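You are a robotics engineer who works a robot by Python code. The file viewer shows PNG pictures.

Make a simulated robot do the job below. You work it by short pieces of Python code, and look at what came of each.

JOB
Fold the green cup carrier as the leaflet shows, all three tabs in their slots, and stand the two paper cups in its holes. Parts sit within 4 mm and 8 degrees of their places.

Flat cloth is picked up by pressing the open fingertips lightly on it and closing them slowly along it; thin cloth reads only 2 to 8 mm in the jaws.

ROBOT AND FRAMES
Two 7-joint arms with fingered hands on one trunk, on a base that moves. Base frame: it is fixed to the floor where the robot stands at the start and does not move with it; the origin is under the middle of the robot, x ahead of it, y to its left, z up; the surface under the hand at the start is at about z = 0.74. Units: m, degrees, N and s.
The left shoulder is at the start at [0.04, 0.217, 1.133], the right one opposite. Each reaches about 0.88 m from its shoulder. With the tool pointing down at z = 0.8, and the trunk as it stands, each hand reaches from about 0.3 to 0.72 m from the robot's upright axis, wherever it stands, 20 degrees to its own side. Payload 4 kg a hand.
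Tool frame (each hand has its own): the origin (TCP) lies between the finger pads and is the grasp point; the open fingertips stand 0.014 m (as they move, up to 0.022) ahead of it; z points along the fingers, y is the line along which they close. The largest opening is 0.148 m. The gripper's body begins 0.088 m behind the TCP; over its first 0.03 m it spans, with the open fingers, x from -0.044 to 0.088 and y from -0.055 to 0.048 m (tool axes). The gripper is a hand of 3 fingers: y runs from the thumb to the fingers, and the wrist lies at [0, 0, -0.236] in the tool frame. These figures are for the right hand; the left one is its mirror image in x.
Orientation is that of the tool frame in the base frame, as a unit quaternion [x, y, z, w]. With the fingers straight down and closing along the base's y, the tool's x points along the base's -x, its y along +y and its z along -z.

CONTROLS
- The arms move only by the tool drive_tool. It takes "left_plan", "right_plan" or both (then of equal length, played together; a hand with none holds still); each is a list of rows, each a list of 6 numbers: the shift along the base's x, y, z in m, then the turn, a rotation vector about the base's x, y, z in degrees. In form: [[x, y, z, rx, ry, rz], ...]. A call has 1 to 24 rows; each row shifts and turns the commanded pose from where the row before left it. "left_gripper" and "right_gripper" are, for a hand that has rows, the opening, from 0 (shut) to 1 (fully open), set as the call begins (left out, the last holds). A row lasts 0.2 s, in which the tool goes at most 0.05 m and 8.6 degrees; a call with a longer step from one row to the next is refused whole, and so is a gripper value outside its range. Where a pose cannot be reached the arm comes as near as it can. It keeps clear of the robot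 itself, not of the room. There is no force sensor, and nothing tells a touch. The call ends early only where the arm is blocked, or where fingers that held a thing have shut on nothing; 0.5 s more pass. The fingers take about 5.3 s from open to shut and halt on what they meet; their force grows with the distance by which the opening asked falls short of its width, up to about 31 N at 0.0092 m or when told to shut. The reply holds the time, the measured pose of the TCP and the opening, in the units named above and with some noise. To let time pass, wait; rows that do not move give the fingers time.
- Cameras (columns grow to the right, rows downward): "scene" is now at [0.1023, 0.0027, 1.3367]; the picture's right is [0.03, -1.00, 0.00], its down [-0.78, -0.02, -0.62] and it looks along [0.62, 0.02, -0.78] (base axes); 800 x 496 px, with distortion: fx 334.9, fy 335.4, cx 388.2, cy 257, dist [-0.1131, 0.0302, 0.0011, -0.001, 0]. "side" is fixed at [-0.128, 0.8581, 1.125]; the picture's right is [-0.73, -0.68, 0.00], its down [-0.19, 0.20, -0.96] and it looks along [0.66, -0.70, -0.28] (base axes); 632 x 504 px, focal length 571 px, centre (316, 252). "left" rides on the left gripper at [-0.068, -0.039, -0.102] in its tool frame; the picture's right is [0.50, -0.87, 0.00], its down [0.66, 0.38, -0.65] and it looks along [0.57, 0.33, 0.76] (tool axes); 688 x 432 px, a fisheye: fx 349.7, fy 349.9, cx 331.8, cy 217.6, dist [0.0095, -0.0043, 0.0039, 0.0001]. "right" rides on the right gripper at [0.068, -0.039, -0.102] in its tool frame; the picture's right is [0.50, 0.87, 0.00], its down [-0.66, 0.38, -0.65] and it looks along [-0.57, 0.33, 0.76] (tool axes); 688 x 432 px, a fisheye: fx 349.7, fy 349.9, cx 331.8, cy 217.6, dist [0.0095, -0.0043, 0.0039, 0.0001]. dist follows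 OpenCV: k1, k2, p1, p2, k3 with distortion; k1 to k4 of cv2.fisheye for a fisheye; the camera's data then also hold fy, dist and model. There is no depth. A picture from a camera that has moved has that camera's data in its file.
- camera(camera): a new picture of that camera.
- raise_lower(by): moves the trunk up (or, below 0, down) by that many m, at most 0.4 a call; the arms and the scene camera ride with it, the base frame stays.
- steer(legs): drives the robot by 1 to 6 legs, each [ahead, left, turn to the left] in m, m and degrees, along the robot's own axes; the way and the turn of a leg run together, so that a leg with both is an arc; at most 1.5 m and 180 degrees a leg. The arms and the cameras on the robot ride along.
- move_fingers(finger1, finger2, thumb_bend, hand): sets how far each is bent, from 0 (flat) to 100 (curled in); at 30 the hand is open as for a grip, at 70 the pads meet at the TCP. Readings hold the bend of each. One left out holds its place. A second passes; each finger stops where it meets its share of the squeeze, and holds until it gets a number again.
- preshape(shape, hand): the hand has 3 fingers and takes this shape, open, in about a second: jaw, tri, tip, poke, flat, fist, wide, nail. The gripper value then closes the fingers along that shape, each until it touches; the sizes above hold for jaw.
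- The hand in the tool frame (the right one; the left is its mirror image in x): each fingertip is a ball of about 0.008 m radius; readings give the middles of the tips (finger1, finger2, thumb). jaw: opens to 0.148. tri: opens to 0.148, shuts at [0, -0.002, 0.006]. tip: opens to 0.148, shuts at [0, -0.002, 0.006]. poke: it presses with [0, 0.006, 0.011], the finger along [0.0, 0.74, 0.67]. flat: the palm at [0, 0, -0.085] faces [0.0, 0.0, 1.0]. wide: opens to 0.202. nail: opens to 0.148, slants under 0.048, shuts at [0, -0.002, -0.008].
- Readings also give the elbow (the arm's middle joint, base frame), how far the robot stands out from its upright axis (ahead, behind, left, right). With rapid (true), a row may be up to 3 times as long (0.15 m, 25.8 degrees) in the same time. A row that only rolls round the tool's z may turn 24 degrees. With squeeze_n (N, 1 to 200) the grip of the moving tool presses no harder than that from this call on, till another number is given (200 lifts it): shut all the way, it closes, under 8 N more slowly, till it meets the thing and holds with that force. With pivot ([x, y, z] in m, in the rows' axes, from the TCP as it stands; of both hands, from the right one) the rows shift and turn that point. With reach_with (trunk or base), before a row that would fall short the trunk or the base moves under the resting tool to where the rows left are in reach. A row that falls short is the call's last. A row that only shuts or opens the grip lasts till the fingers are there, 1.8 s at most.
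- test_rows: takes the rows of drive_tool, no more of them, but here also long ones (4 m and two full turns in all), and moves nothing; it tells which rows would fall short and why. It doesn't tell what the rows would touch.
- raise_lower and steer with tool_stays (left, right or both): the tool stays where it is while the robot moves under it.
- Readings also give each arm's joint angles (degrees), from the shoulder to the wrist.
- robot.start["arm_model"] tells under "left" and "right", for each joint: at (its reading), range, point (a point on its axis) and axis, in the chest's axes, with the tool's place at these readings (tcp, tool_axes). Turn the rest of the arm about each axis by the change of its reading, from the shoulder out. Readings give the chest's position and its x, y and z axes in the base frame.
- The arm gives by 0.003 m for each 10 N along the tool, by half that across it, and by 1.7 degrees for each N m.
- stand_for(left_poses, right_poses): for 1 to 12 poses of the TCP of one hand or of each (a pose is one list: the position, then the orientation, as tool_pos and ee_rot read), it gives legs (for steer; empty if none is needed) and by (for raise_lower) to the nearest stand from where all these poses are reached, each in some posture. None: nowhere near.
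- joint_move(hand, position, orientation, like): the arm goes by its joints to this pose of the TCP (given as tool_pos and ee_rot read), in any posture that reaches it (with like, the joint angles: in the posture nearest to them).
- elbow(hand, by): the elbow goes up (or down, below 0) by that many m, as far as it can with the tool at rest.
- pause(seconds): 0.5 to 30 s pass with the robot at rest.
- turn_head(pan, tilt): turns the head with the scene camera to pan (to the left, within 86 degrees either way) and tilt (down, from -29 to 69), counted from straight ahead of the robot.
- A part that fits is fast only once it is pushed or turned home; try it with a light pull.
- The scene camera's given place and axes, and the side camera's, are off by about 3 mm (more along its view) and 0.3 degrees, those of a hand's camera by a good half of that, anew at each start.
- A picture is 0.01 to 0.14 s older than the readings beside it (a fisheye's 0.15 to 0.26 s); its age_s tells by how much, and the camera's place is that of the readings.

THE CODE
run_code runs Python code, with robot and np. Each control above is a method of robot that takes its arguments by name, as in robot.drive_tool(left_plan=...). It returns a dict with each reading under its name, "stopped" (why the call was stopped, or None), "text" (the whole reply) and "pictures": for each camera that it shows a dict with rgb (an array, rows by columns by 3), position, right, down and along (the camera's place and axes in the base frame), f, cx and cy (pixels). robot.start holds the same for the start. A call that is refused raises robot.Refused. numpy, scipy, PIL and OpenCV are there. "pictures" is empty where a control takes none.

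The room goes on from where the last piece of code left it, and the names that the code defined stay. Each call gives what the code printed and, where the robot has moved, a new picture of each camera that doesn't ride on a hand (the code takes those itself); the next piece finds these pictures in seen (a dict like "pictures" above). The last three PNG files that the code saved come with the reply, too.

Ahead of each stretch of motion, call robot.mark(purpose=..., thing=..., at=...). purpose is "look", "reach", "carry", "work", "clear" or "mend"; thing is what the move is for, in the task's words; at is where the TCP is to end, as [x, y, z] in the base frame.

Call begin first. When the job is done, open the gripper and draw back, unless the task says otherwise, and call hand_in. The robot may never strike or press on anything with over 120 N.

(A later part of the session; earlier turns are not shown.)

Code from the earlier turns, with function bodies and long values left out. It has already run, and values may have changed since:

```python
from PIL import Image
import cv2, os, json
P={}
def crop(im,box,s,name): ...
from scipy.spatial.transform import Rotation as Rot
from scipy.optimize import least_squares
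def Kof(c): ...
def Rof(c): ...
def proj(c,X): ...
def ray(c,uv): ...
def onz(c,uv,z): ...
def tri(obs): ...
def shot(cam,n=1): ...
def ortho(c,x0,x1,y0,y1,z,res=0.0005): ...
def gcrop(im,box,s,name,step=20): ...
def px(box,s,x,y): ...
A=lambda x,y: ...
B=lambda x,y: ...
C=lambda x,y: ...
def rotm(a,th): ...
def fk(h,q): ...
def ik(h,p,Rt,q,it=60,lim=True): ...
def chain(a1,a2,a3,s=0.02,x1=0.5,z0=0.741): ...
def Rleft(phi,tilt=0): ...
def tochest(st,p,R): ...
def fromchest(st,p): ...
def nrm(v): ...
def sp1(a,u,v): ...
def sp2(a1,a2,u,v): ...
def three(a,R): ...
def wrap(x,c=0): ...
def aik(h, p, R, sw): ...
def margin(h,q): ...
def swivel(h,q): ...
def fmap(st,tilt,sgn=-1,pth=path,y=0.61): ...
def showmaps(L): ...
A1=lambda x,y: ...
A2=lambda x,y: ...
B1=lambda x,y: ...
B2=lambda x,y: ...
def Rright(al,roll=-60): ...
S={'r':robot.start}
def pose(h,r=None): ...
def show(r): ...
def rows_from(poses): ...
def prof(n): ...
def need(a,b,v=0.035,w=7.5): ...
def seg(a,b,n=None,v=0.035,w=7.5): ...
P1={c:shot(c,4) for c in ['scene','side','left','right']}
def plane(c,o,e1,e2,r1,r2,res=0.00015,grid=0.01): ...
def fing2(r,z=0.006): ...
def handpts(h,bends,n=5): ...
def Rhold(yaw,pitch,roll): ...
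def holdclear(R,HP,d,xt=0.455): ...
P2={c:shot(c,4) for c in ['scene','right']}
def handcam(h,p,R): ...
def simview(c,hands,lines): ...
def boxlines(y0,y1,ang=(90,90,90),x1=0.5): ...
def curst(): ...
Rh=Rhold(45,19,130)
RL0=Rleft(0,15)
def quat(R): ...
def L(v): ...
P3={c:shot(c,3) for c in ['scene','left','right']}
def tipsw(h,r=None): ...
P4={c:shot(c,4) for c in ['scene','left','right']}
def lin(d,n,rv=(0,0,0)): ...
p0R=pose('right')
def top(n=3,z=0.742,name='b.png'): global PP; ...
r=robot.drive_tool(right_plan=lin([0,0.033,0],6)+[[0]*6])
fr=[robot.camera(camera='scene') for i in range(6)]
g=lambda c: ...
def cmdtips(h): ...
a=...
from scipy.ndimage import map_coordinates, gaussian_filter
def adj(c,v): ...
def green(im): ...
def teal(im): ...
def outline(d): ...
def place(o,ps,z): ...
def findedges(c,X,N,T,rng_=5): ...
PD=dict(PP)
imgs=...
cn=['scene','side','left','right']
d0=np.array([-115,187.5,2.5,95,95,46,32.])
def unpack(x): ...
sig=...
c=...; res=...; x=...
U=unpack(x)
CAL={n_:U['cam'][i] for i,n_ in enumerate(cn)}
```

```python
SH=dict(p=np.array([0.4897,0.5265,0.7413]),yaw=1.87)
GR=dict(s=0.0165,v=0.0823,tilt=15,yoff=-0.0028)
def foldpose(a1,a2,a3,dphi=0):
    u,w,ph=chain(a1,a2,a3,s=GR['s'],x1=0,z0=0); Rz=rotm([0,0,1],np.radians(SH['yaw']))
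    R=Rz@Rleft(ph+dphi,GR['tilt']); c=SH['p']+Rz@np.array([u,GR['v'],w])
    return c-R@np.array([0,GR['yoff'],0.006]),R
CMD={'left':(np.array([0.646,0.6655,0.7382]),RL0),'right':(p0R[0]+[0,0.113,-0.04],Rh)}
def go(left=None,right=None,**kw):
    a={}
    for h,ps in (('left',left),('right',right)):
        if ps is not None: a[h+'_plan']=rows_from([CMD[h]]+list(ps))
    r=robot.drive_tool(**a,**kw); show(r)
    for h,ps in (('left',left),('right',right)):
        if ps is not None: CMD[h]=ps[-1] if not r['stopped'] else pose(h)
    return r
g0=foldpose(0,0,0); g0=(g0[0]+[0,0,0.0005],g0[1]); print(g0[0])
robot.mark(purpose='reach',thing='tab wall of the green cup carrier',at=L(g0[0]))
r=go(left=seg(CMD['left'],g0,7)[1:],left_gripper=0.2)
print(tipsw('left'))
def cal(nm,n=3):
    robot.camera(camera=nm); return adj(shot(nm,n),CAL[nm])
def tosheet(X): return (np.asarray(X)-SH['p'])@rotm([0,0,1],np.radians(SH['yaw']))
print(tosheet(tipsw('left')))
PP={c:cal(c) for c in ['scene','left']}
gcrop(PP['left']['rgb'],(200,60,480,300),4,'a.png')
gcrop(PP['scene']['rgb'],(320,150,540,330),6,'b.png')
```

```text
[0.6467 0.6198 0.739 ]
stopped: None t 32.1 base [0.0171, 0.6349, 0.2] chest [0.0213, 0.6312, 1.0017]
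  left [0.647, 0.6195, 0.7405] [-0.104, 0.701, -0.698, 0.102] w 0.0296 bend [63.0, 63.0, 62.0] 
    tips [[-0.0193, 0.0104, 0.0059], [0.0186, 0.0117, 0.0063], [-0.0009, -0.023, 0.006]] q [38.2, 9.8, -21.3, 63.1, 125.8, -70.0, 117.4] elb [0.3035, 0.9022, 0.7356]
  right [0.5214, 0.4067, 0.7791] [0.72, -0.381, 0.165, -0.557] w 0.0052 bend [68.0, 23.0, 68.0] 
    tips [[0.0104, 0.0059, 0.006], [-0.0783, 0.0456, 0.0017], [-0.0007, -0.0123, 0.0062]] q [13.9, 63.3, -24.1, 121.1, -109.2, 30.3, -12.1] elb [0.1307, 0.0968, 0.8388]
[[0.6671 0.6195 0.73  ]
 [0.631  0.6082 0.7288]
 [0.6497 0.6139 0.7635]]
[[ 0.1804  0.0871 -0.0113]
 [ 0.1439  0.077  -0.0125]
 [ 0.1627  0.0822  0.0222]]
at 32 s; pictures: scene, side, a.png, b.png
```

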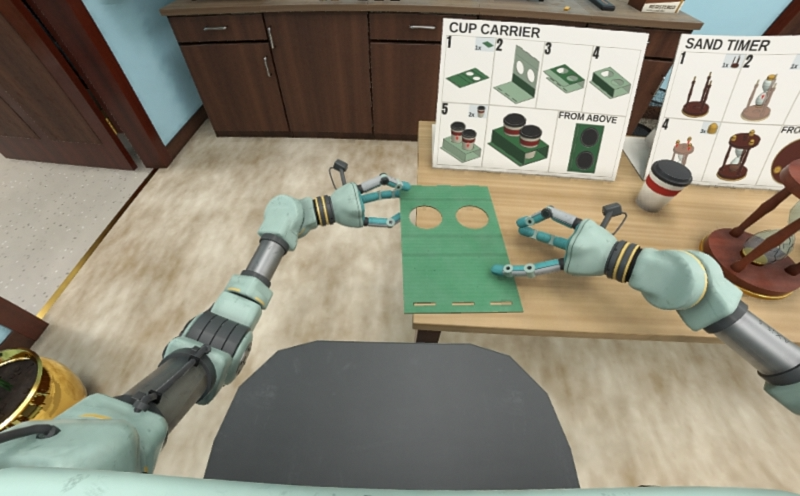

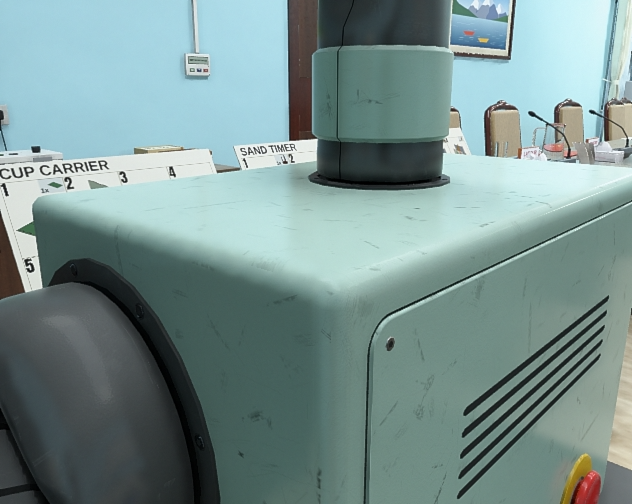

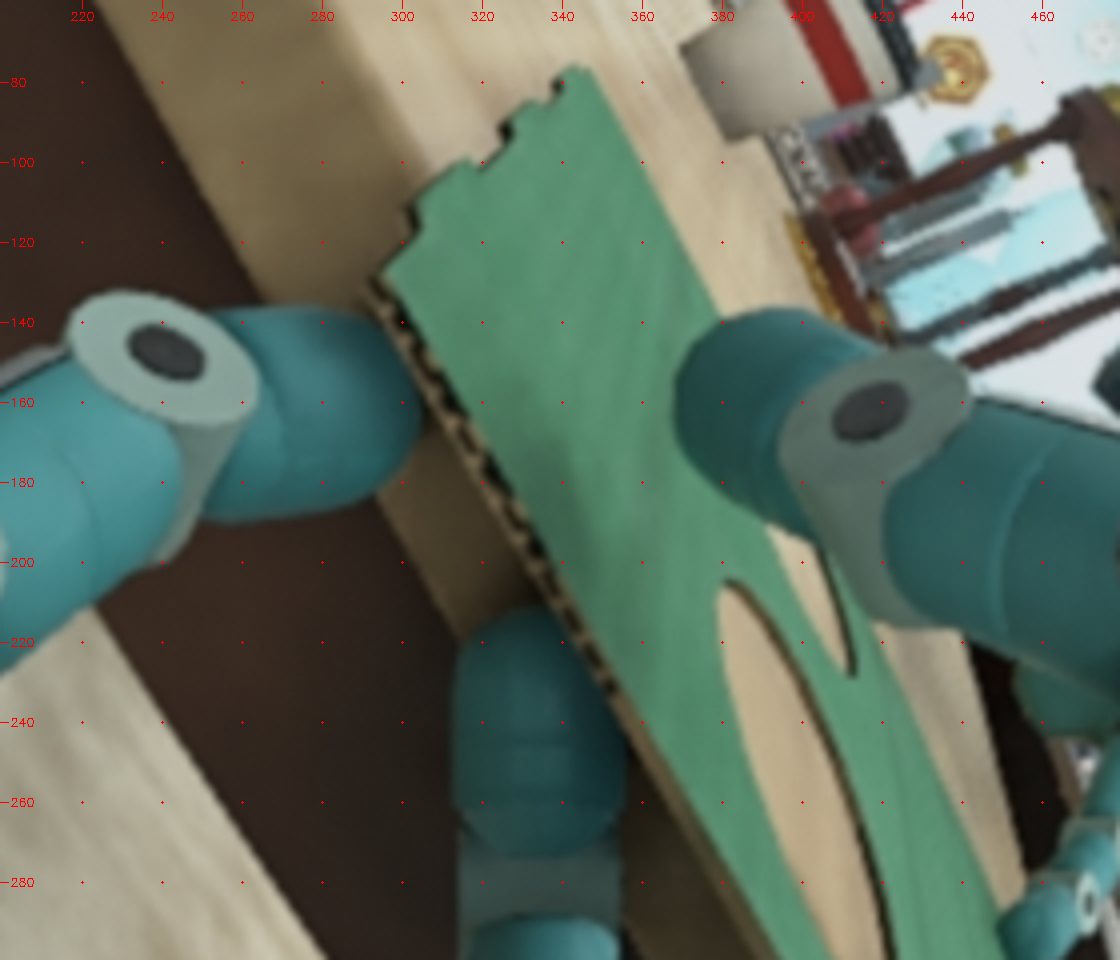

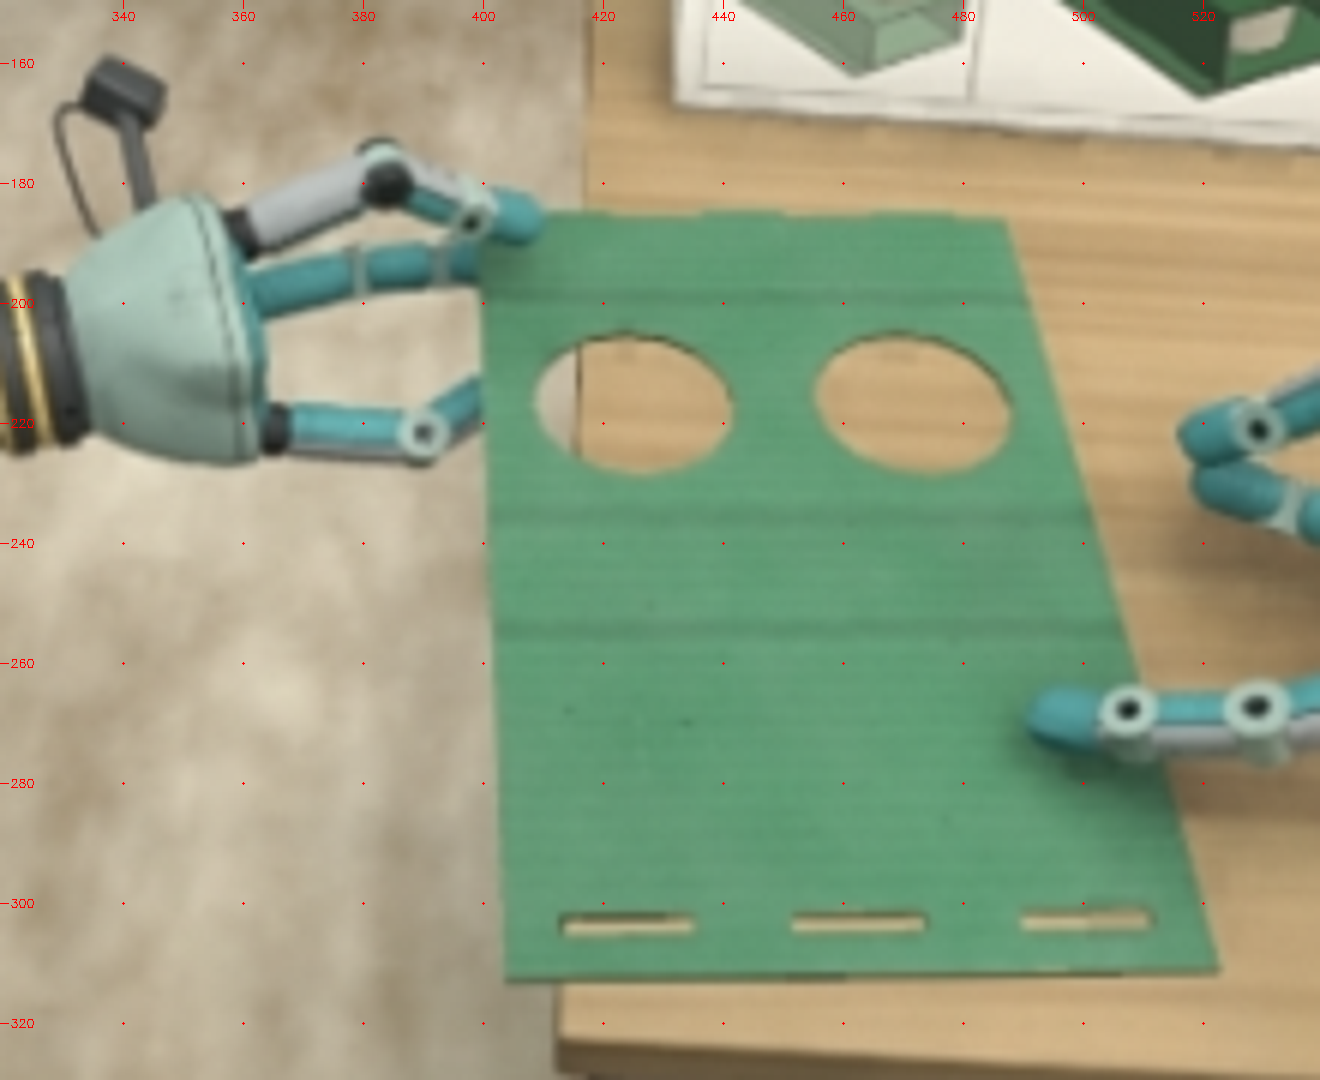

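```python
r=go(left=[CMD['left']]*3,left_gripper=0.0,squeeze_n=22)
print(tosheet(tipsw('left')),tosheet(tipsw('right')))
LEN=[0.045,0.100,0.0438]; TH=0.0022; TAB=0.0022
def frames(ang,sh=None):
    sh=sh or SH; Rb=rotm([0,0,1],np.radians(sh['yaw']))@rotm([1,0,0],np.radians(sh.get('roll',0)))@rotm([0,-1,0],np.radians(sh.get('pitch',0)))
    out=[(sh['p'],Rb)]; p=sh['p']; R=Rb
    for a,l in zip(ang,LEN):
        R=R@rotm([0,-1,0],np.radians(a)); out.append((p,R)); p=p+R[:,0]*l
    return out
def polys():
    W=0.095; rect=lambda a,b,c,d:np.array([[a,c],[b,c],[b,d],[a,d],[a,c]])
    out=[(0,rect(-0.115,0,-W,W)),(1,rect(0,LEN[0],-W,W)),(2,rect(0,LEN[1],-W,W))]
    for k in (-1,0,1): out.append((0,rect(-0.1031,-0.0969,k*0.062-0.018,k*0.062+0.018)))
    a=np.radians(np.arange(0,361,15))
    for s in (1,-1): out.append((2,np.c_[0.05+0.032*np.cos(a),s*0.046+0.032*np.sin(a)]))
    l=LEN[2]; q=[[0,-W],[l,-W]]
    for k in (-1,0,1): q+=[[l,k*0.062-0.015],[l+TAB,k*0.062-0.015],[l+TAB,k*0.062+0.015],[l,k*0.062+0.015]]
    out.append((3,np.array(q+[[l,W],[0,W]])))
    return out
def overlay(c,ang,box,s,sh=None,extra=None):
    a=np.array(Image.fromarray(c['rgb']).crop(box).resize((int((box[2]-box[0])*s),int((box[3]-box[1])*s)),Image.BICUBIC))
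    F=frames(ang,sh)
    for k,q in polys():
        p,R=F[k]; side=np.sign((c['position']-p)@R[:,2])
        q=np.vstack([np.linspace(q[i],q[i+1],8) for i in range(len(q)-1)])
        uv=(proj(c,np.c_[q,np.full(len(q),side*TH/2)]@R.T+p)-box[:2]+.5)*s
        cv2.polylines(a,[(uv*16).round().astype(np.int32)],False,(255,0,0) if k in(0,2) else (255,255,0),1,cv2.LINE_AA,4)
    for X in (extra if extra is not None else []):
        uv=(proj(c,X)-box[:2]+.5)*s; cv2.circle(a,tuple(int(v) for v in uv),int(s*c['f']*0.008/np.linalg.norm(X-c['position'])),(255,255,255),1,cv2.LINE_AA)
    return a
def sv(a,n): Image.fromarray(a).save(n)
PP={c:cal(c) for c in ['scene','left']}
ex=np.vstack([tipsw('left'),tipsw('right')])
sv(overlay(PP['left'],(0,0,0),(200,60,480,300),4,extra=ex),'a.png'); sv(overlay(PP['scene'],(0,0,0),(320,150,540,330),6,extra=ex),'b.png')
```

```text
stopped: None t 35.0 base [0.0171, 0.6349, 0.2] chest [0.0212, 0.6313, 1.0017]
  left [0.6469, 0.6195, 0.7404] [-0.104, 0.701, -0.698, 0.102] w 0.0019 bend [71.0, 71.0, 69.0] 
    tips [[-0.0057, 0.0046, 0.0054], [0.0045, 0.0048, 0.0052], [0.0001, -0.0078, 0.0048]] q [38.3, 9.8, -21.3, 63.0, 125.9, -70.1, 117.3] elb [0.3035, 0.9022, 0.7356]
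  right [0.5214, 0.407, 0.779] [0.719, -0.382, 0.165, -0.557] w 0.0052 bend [68.0, 23.0, 68.0] 
    tips [[0.0104, 0.0059, 0.006], [-0.0783, 0.0456, 0.0017], [-0.0007, -0.0123, 0.0062]] q [13.9, 63.2, -24.1, 121.1, -109.6, 30.3, -11.8] elb [0.1307, 0.0968, 0.8388]
[[ 0.167   0.0841 -0.0055]
 [ 0.1571  0.0817 -0.0057]
 [ 0.1613  0.0831  0.0069]] [[ 0.0363 -0.1248  0.0283]
 [-0.0371 -0.0638  0.0096]
 [ 0.0361 -0.115   0.0472]]
at 35 s; pictures: scene, side, a.png, b.png
```

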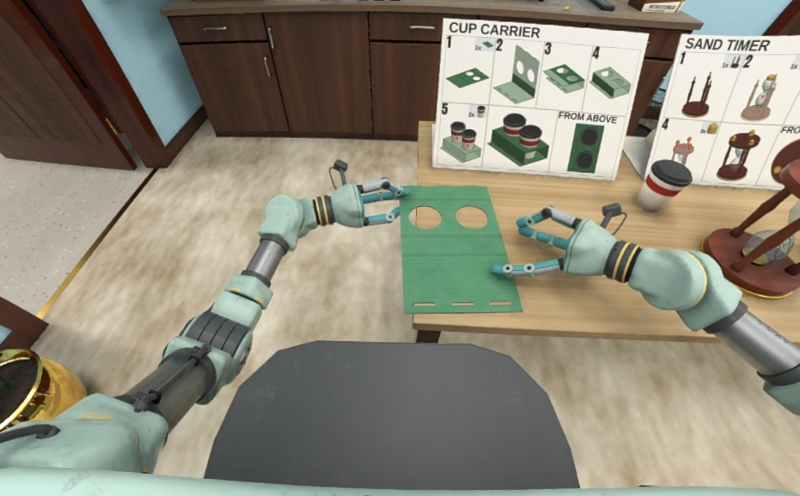

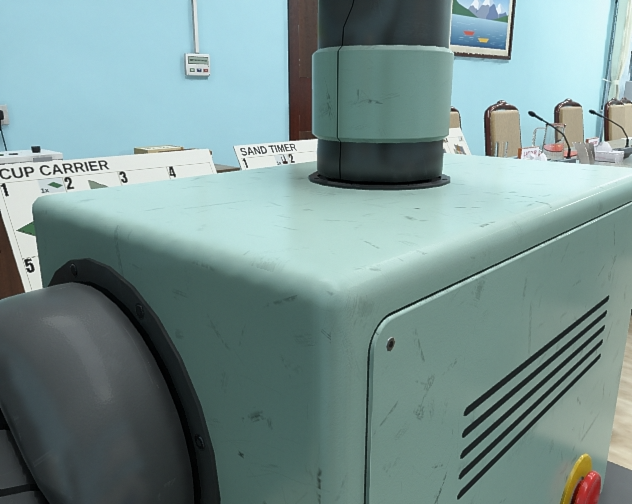

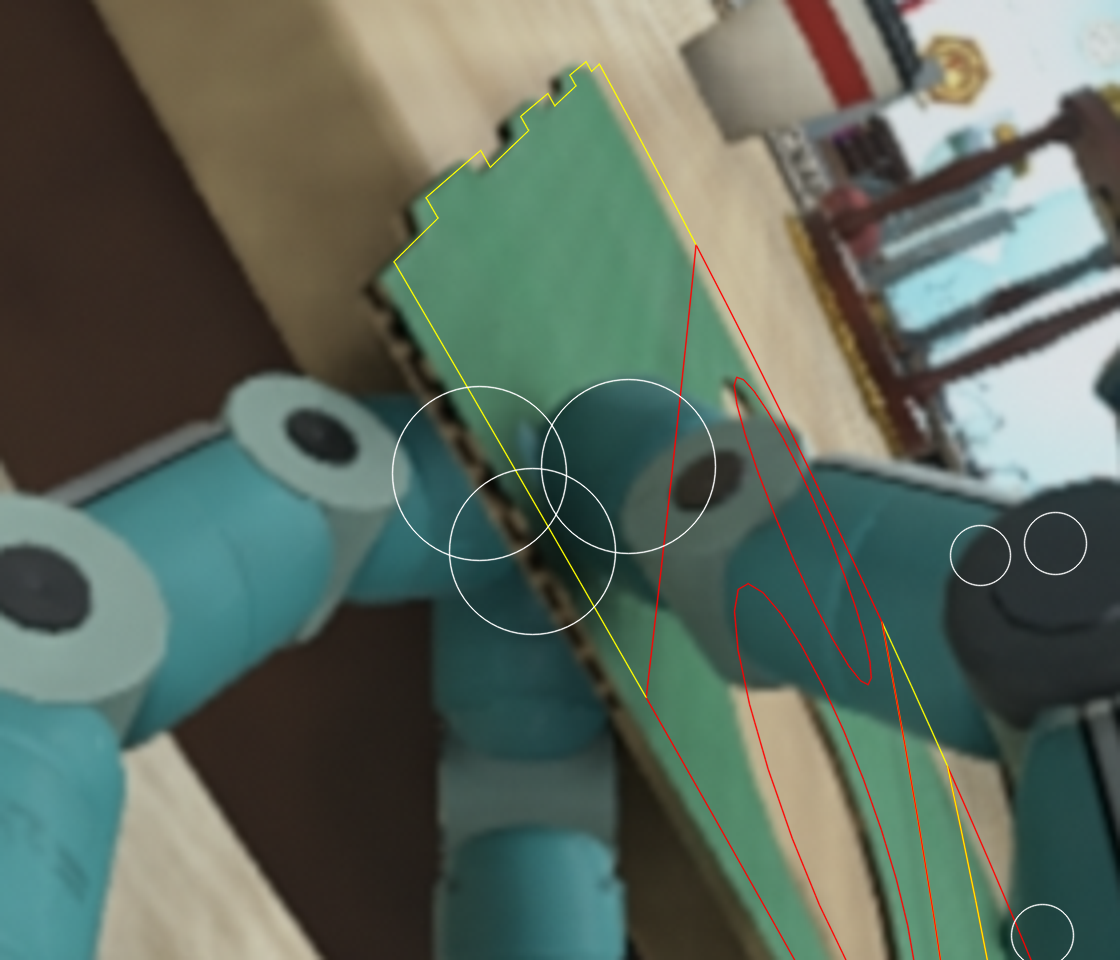

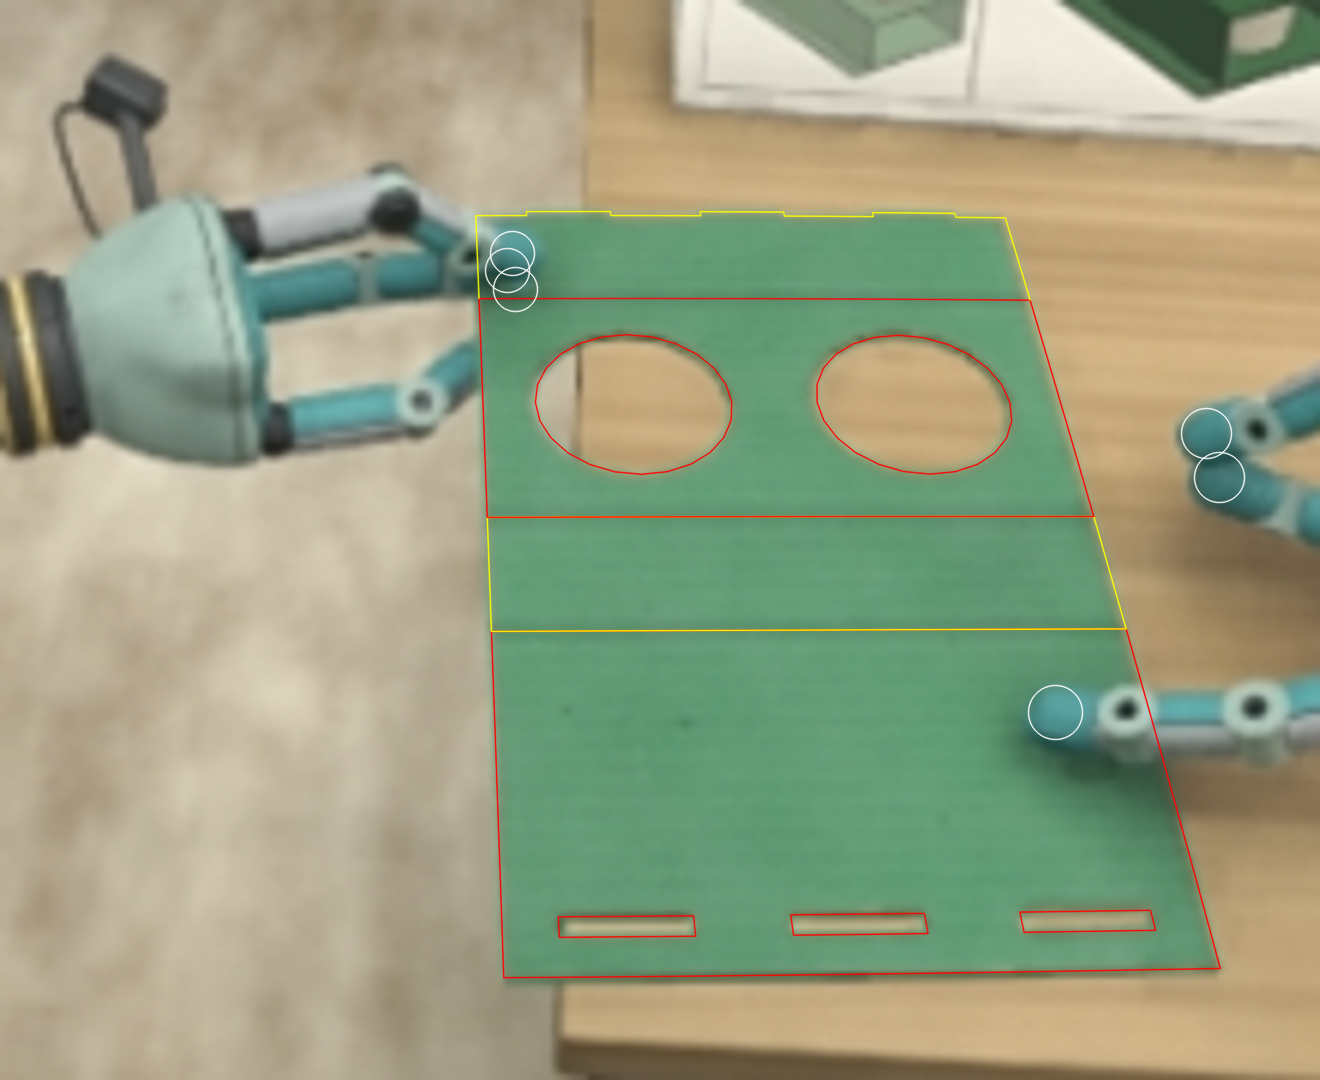

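```python
r=robot.move_fingers(finger1=67.5,finger2=67.5,thumb_bend=85,hand='left'); show(r)
print(tosheet(tipsw('left')),tosheet(tipsw('right')))
PP={c:cal(c) for c in ['left']}
ex=np.vstack([tipsw('left'),tipsw('right')])
sv(overlay(PP['left'],(0,0,0),(200,60,480,300),4,extra=ex),'a.png')
```

```text
stopped: None t 36.4 base [0.0171, 0.6349, 0.2] chest [0.0203, 0.6325, 1.0026]
  left [0.6476, 0.6183, 0.7419] [0.103, -0.699, 0.7, -0.102] w 0.0079 bend [63.0, 68.0, 69.0] 
    tips [[-0.0175, 0.0087, 0.0083], [0.008, 0.0101, 0.0064], [-0.0006, -0.0039, 0.0035]] q [38.6, 9.7, -21.4, 62.9, 125.9, -70.0, 117.5] elb [0.3017, 0.8983, 0.7399]
  right [0.5218, 0.4069, 0.7789] [0.718, -0.383, 0.165, -0.557] w 0.0052 bend [68.0, 23.0, 68.0] 
    tips [[0.0104, 0.0059, 0.006], [-0.0783, 0.0456, 0.0017], [-0.0007, -0.0123, 0.0062]] q [14.0, 63.0, -24.1, 121.0, -109.8, 30.4, -11.7] elb [0.1289, 0.098, 0.8377]
[[ 0.1798  0.083  -0.0081]
 [ 0.1547  0.0784 -0.0095]
 [ 0.1623  0.0834  0.0045]] [[ 0.0366 -0.125   0.0282]
 [-0.0366 -0.0637  0.0097]
 [ 0.0365 -0.1151  0.0471]]
at 36 s; pictures: scene, side, a.png
```

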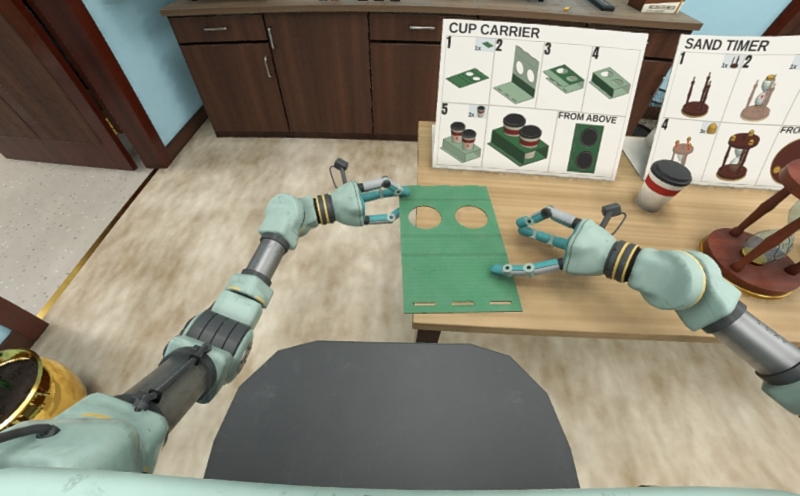

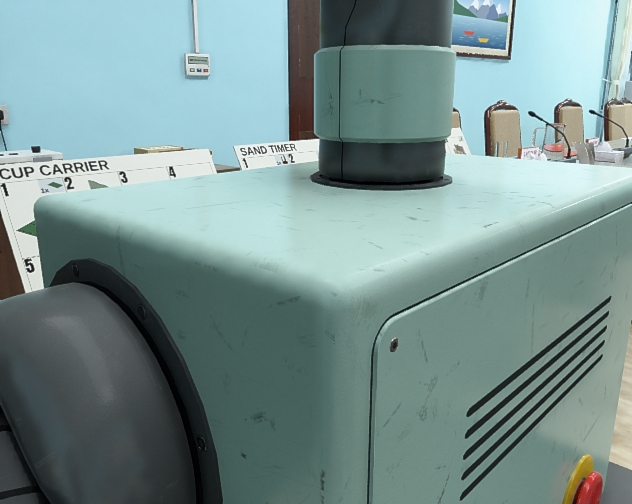

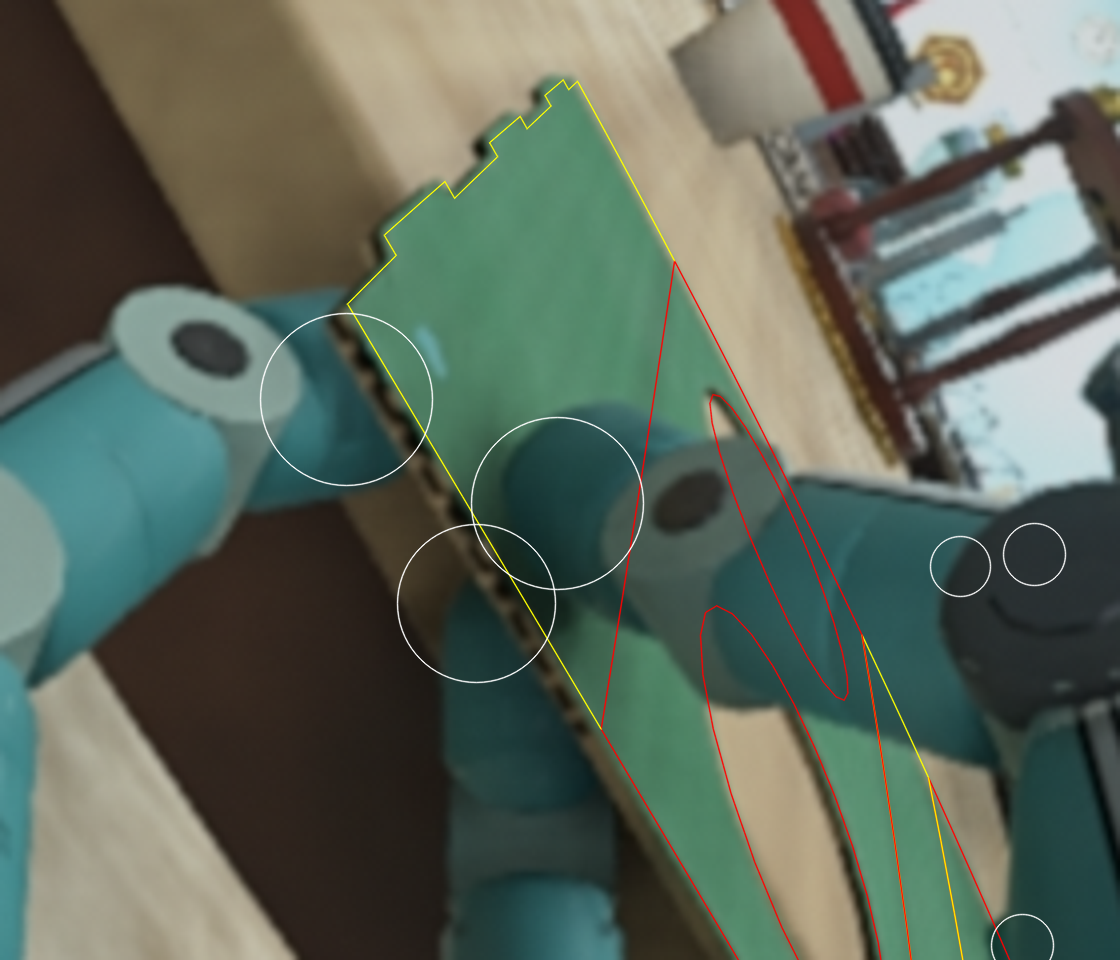

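```python
GR.update(yoff=0.0025,s=0.0168)
robot.mark(purpose='work',thing='green cup carrier: fold the rear wall up',at=L(foldpose(95,16,2)[0]))
r=go(left=[foldpose(*a) for a in [(1.5,1,0),(5,4,0),(9,7.5,0.5),(13.5,10.5,1),(19,12.5,1.5),(25.5,13.5,2),(32.5,14.5,2),(39.5,15,2),(45,15,2)]])
print(tosheet(tipsw('left')),tosheet(tipsw('right')))
def look(ang,n=3,bl=(200,40,520,300),bs=(300,120,560,330),br=(200,0,440,432)):
    global PP
    PP={c:cal(c,n) for c in ['scene','left','right']}; draw(ang,bl,bs,br)
def draw(ang,bl=(200,40,520,300),bs=(300,120,560,330),br=(200,0,440,432),sh=None):
    ex=np.vstack([tipsw('left'),tipsw('right')])
    for nm,b,f in (('left',bl,'a.png'),('scene',bs,'b.png'),('right',br,'c.png')):
        s=min(1200/(b[2]-b[0]),1000/(b[3]-b[1])); sv(overlay(PP[nm],ang,b,s,sh=sh,extra=ex),f)
look((45,15,2))
```

```text
stopped: None t 38.9 base [0.0171, 0.6349, 0.2] chest [0.021, 0.632, 1.0021]
  left [0.5741, 0.6164, 0.874] [-0.272, -0.559, 0.64, -0.453] w 0.0083 bend [63.0, 63.0, 69.0] 
    tips [[-0.0189, 0.0088, 0.0079], [0.0173, 0.0098, 0.0078], [-0.0008, -0.0037, 0.0024]] q [33.0, 6.2, -9.9, 87.3, 126.8, -78.4, 76.7] elb [0.2799, 0.8835, 0.7167]
  right [0.5238, 0.4078, 0.778] [0.716, -0.385, 0.166, -0.558] w 0.0052 bend [68.0, 23.0, 68.0] 
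    tips [[0.0104, 0.0059, 0.006], [-0.0783, 0.0456, 0.0017], [-0.0007, -0.0123, 0.0062]] q [13.6, 62.8, -23.8, 121.1, -110.7, 30.2, -10.7] elb [0.1292, 0.0992, 0.8377]
[[0.1046 0.0844 0.1465]
 [0.0891 0.0751 0.1151]
 [0.0847 0.085  0.1357]] [[ 0.0387 -0.1241  0.0273]
 [-0.0343 -0.0625  0.0089]
 [ 0.0386 -0.1143  0.0462]]
at 39 s; pictures: scene, side, a.png, b.png, c.png
```

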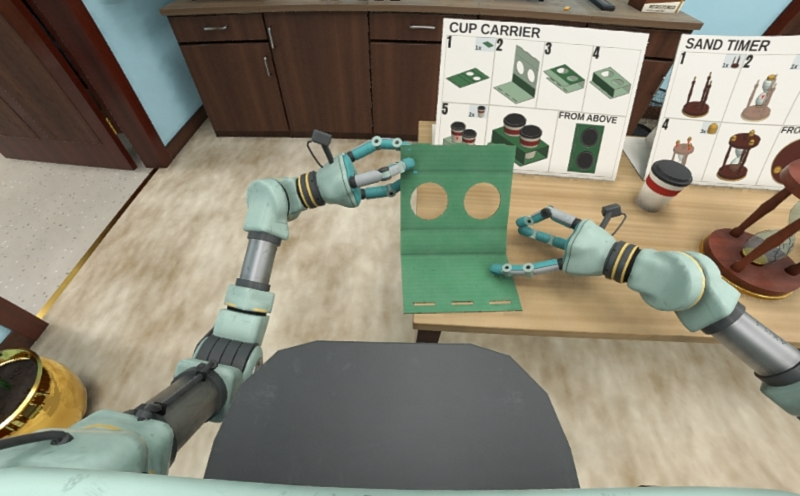

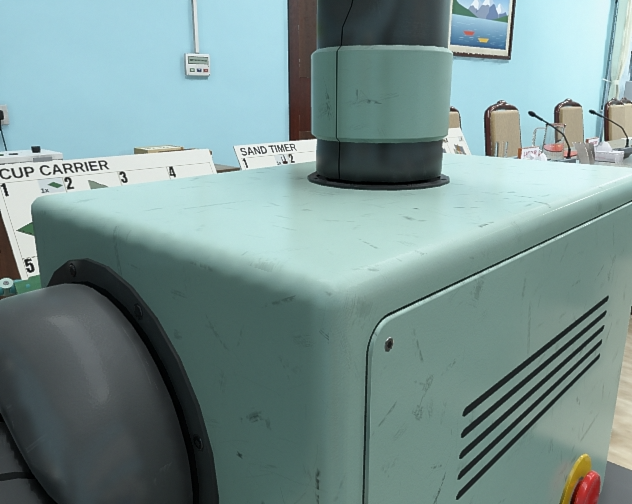

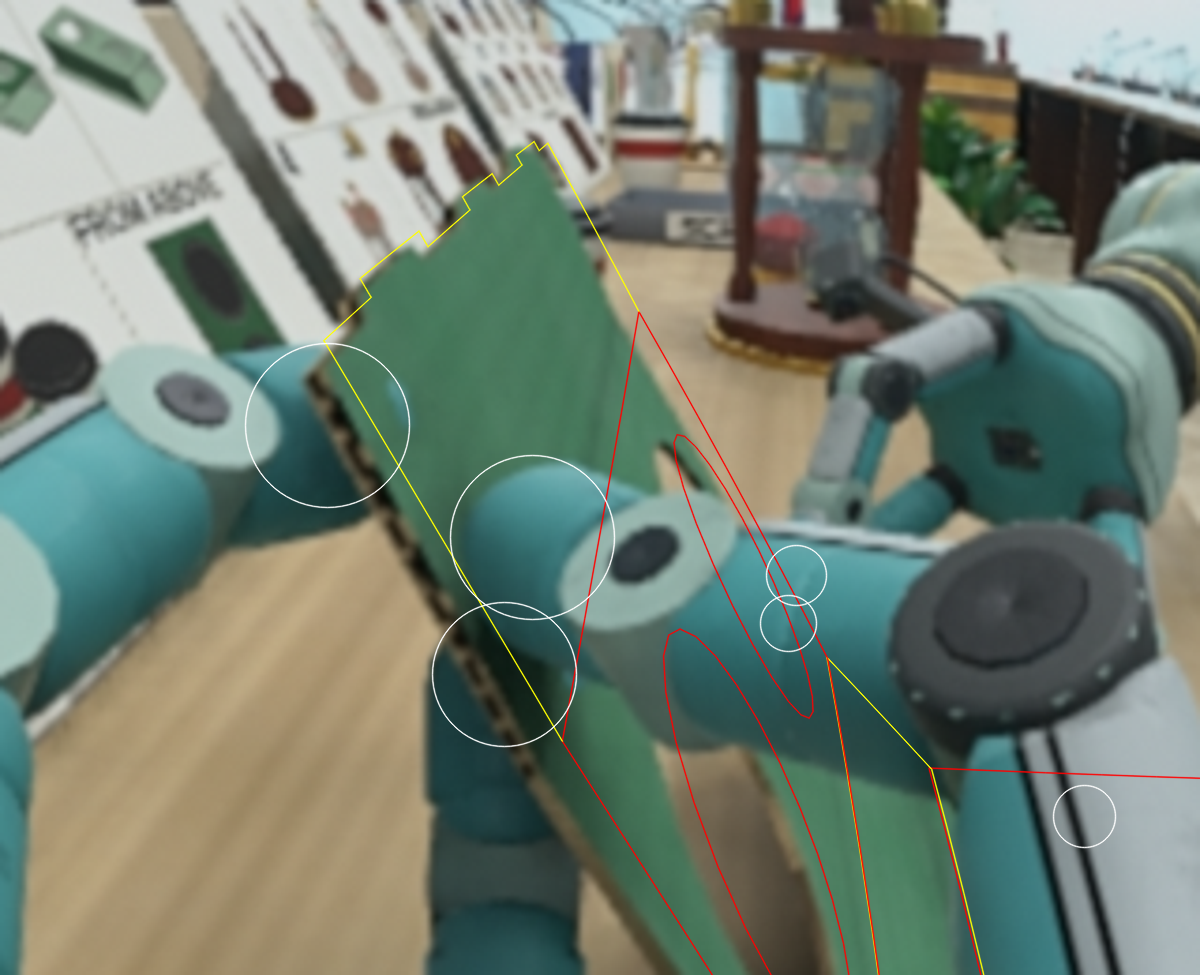

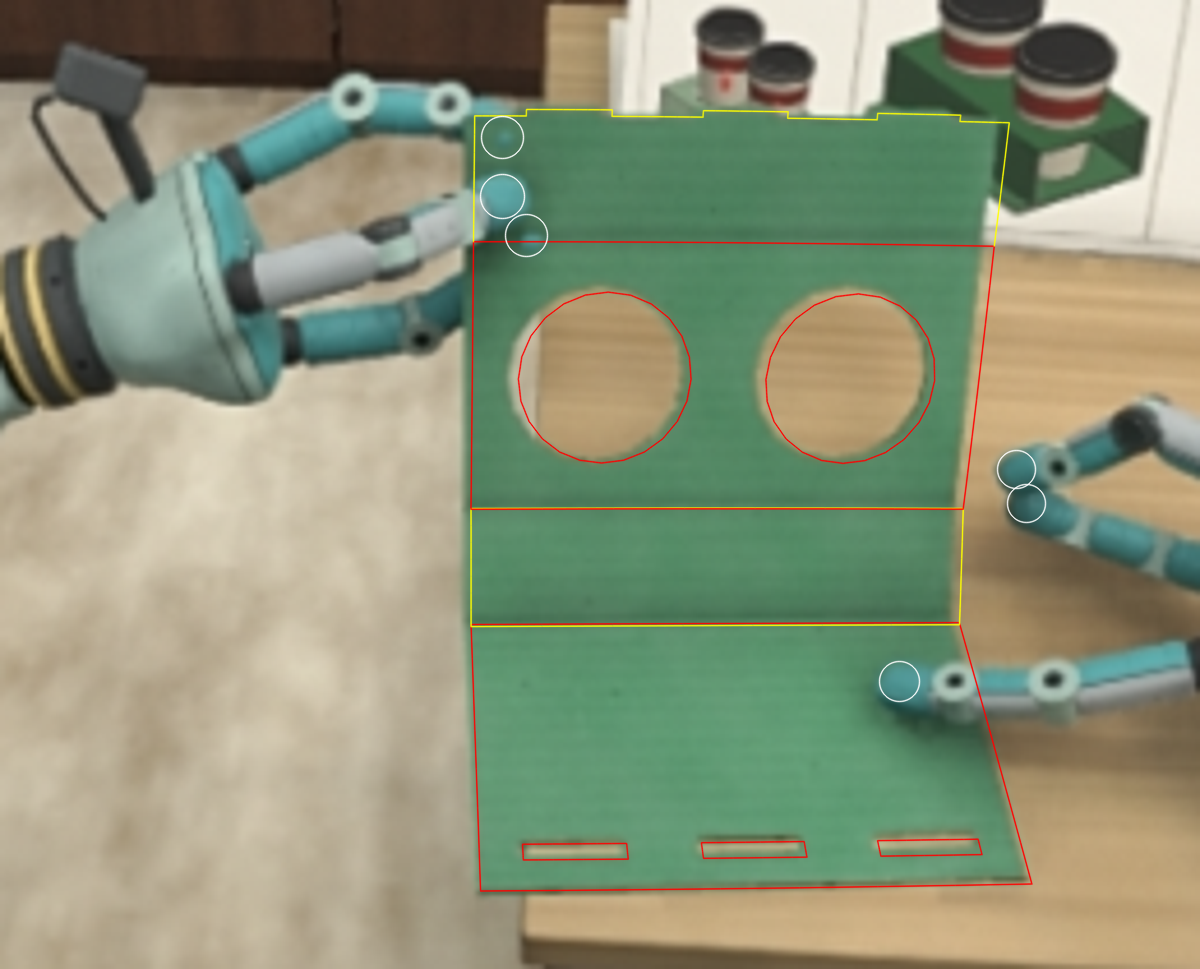

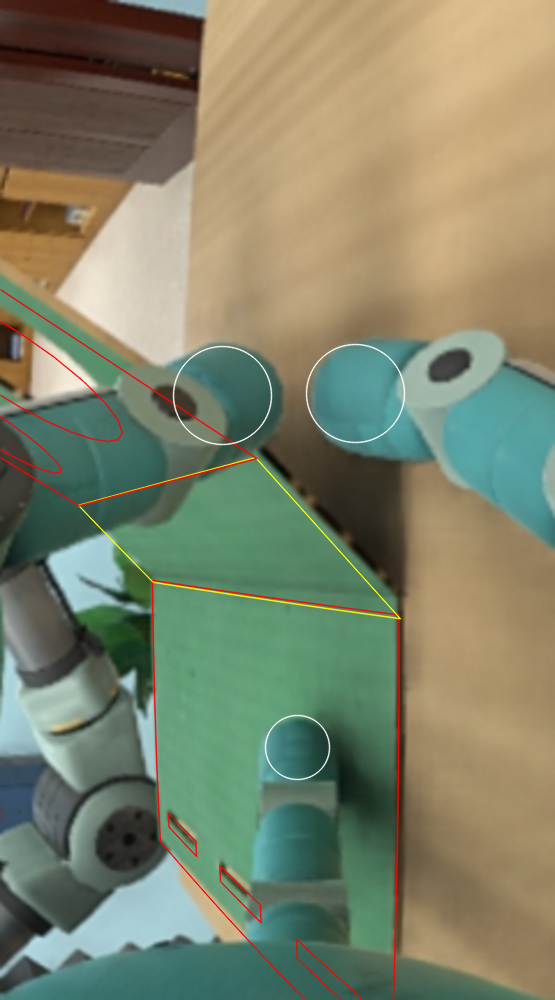

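```python
r=robot.move_fingers(finger1=72,finger2=72,thumb_bend=75,hand='left'); show(r)
print(tosheet(tipsw('left')),tosheet(tipsw('right')))
look((45,15,2))
```

```text
stopped: None t 40.2 base [0.0171, 0.6349, 0.2] chest [0.0211, 0.6323, 1.0021]
  left [0.5743, 0.6177, 0.8735] [-0.271, -0.558, 0.641, -0.452] w 0.0047 bend [64.0, 64.0, 70.0] 
    tips [[-0.0128, 0.011, 0.0089], [0.0128, 0.0113, 0.0084], [-0.0002, -0.003, 0.0043]] q [33.0, 6.2, -9.8, 87.1, 127.1, -78.6, 76.6] elb [0.2799, 0.8835, 0.7167]
  right [0.5238, 0.4078, 0.7782] [0.716, -0.384, 0.166, -0.558] w 0.0052 bend [68.0, 23.0, 68.0] 
    tips [[0.0104, 0.0059, 0.006], [-0.0783, 0.0456, 0.0017], [-0.0007, -0.0123, 0.0062]] q [13.6, 62.9, -23.8, 121.1, -110.4, 30.2, -11.0] elb [0.1283, 0.0975, 0.8367]
[[0.1042 0.0832 0.14  ]
 [0.0928 0.077  0.1179]
 [0.0855 0.0843 0.1348]] [[ 0.0387 -0.1241  0.0275]
 [-0.0343 -0.0626  0.009 ]
 [ 0.0386 -0.1143  0.0464]]
at 40 s; pictures: scene, side, a.png, b.png, c.png
```

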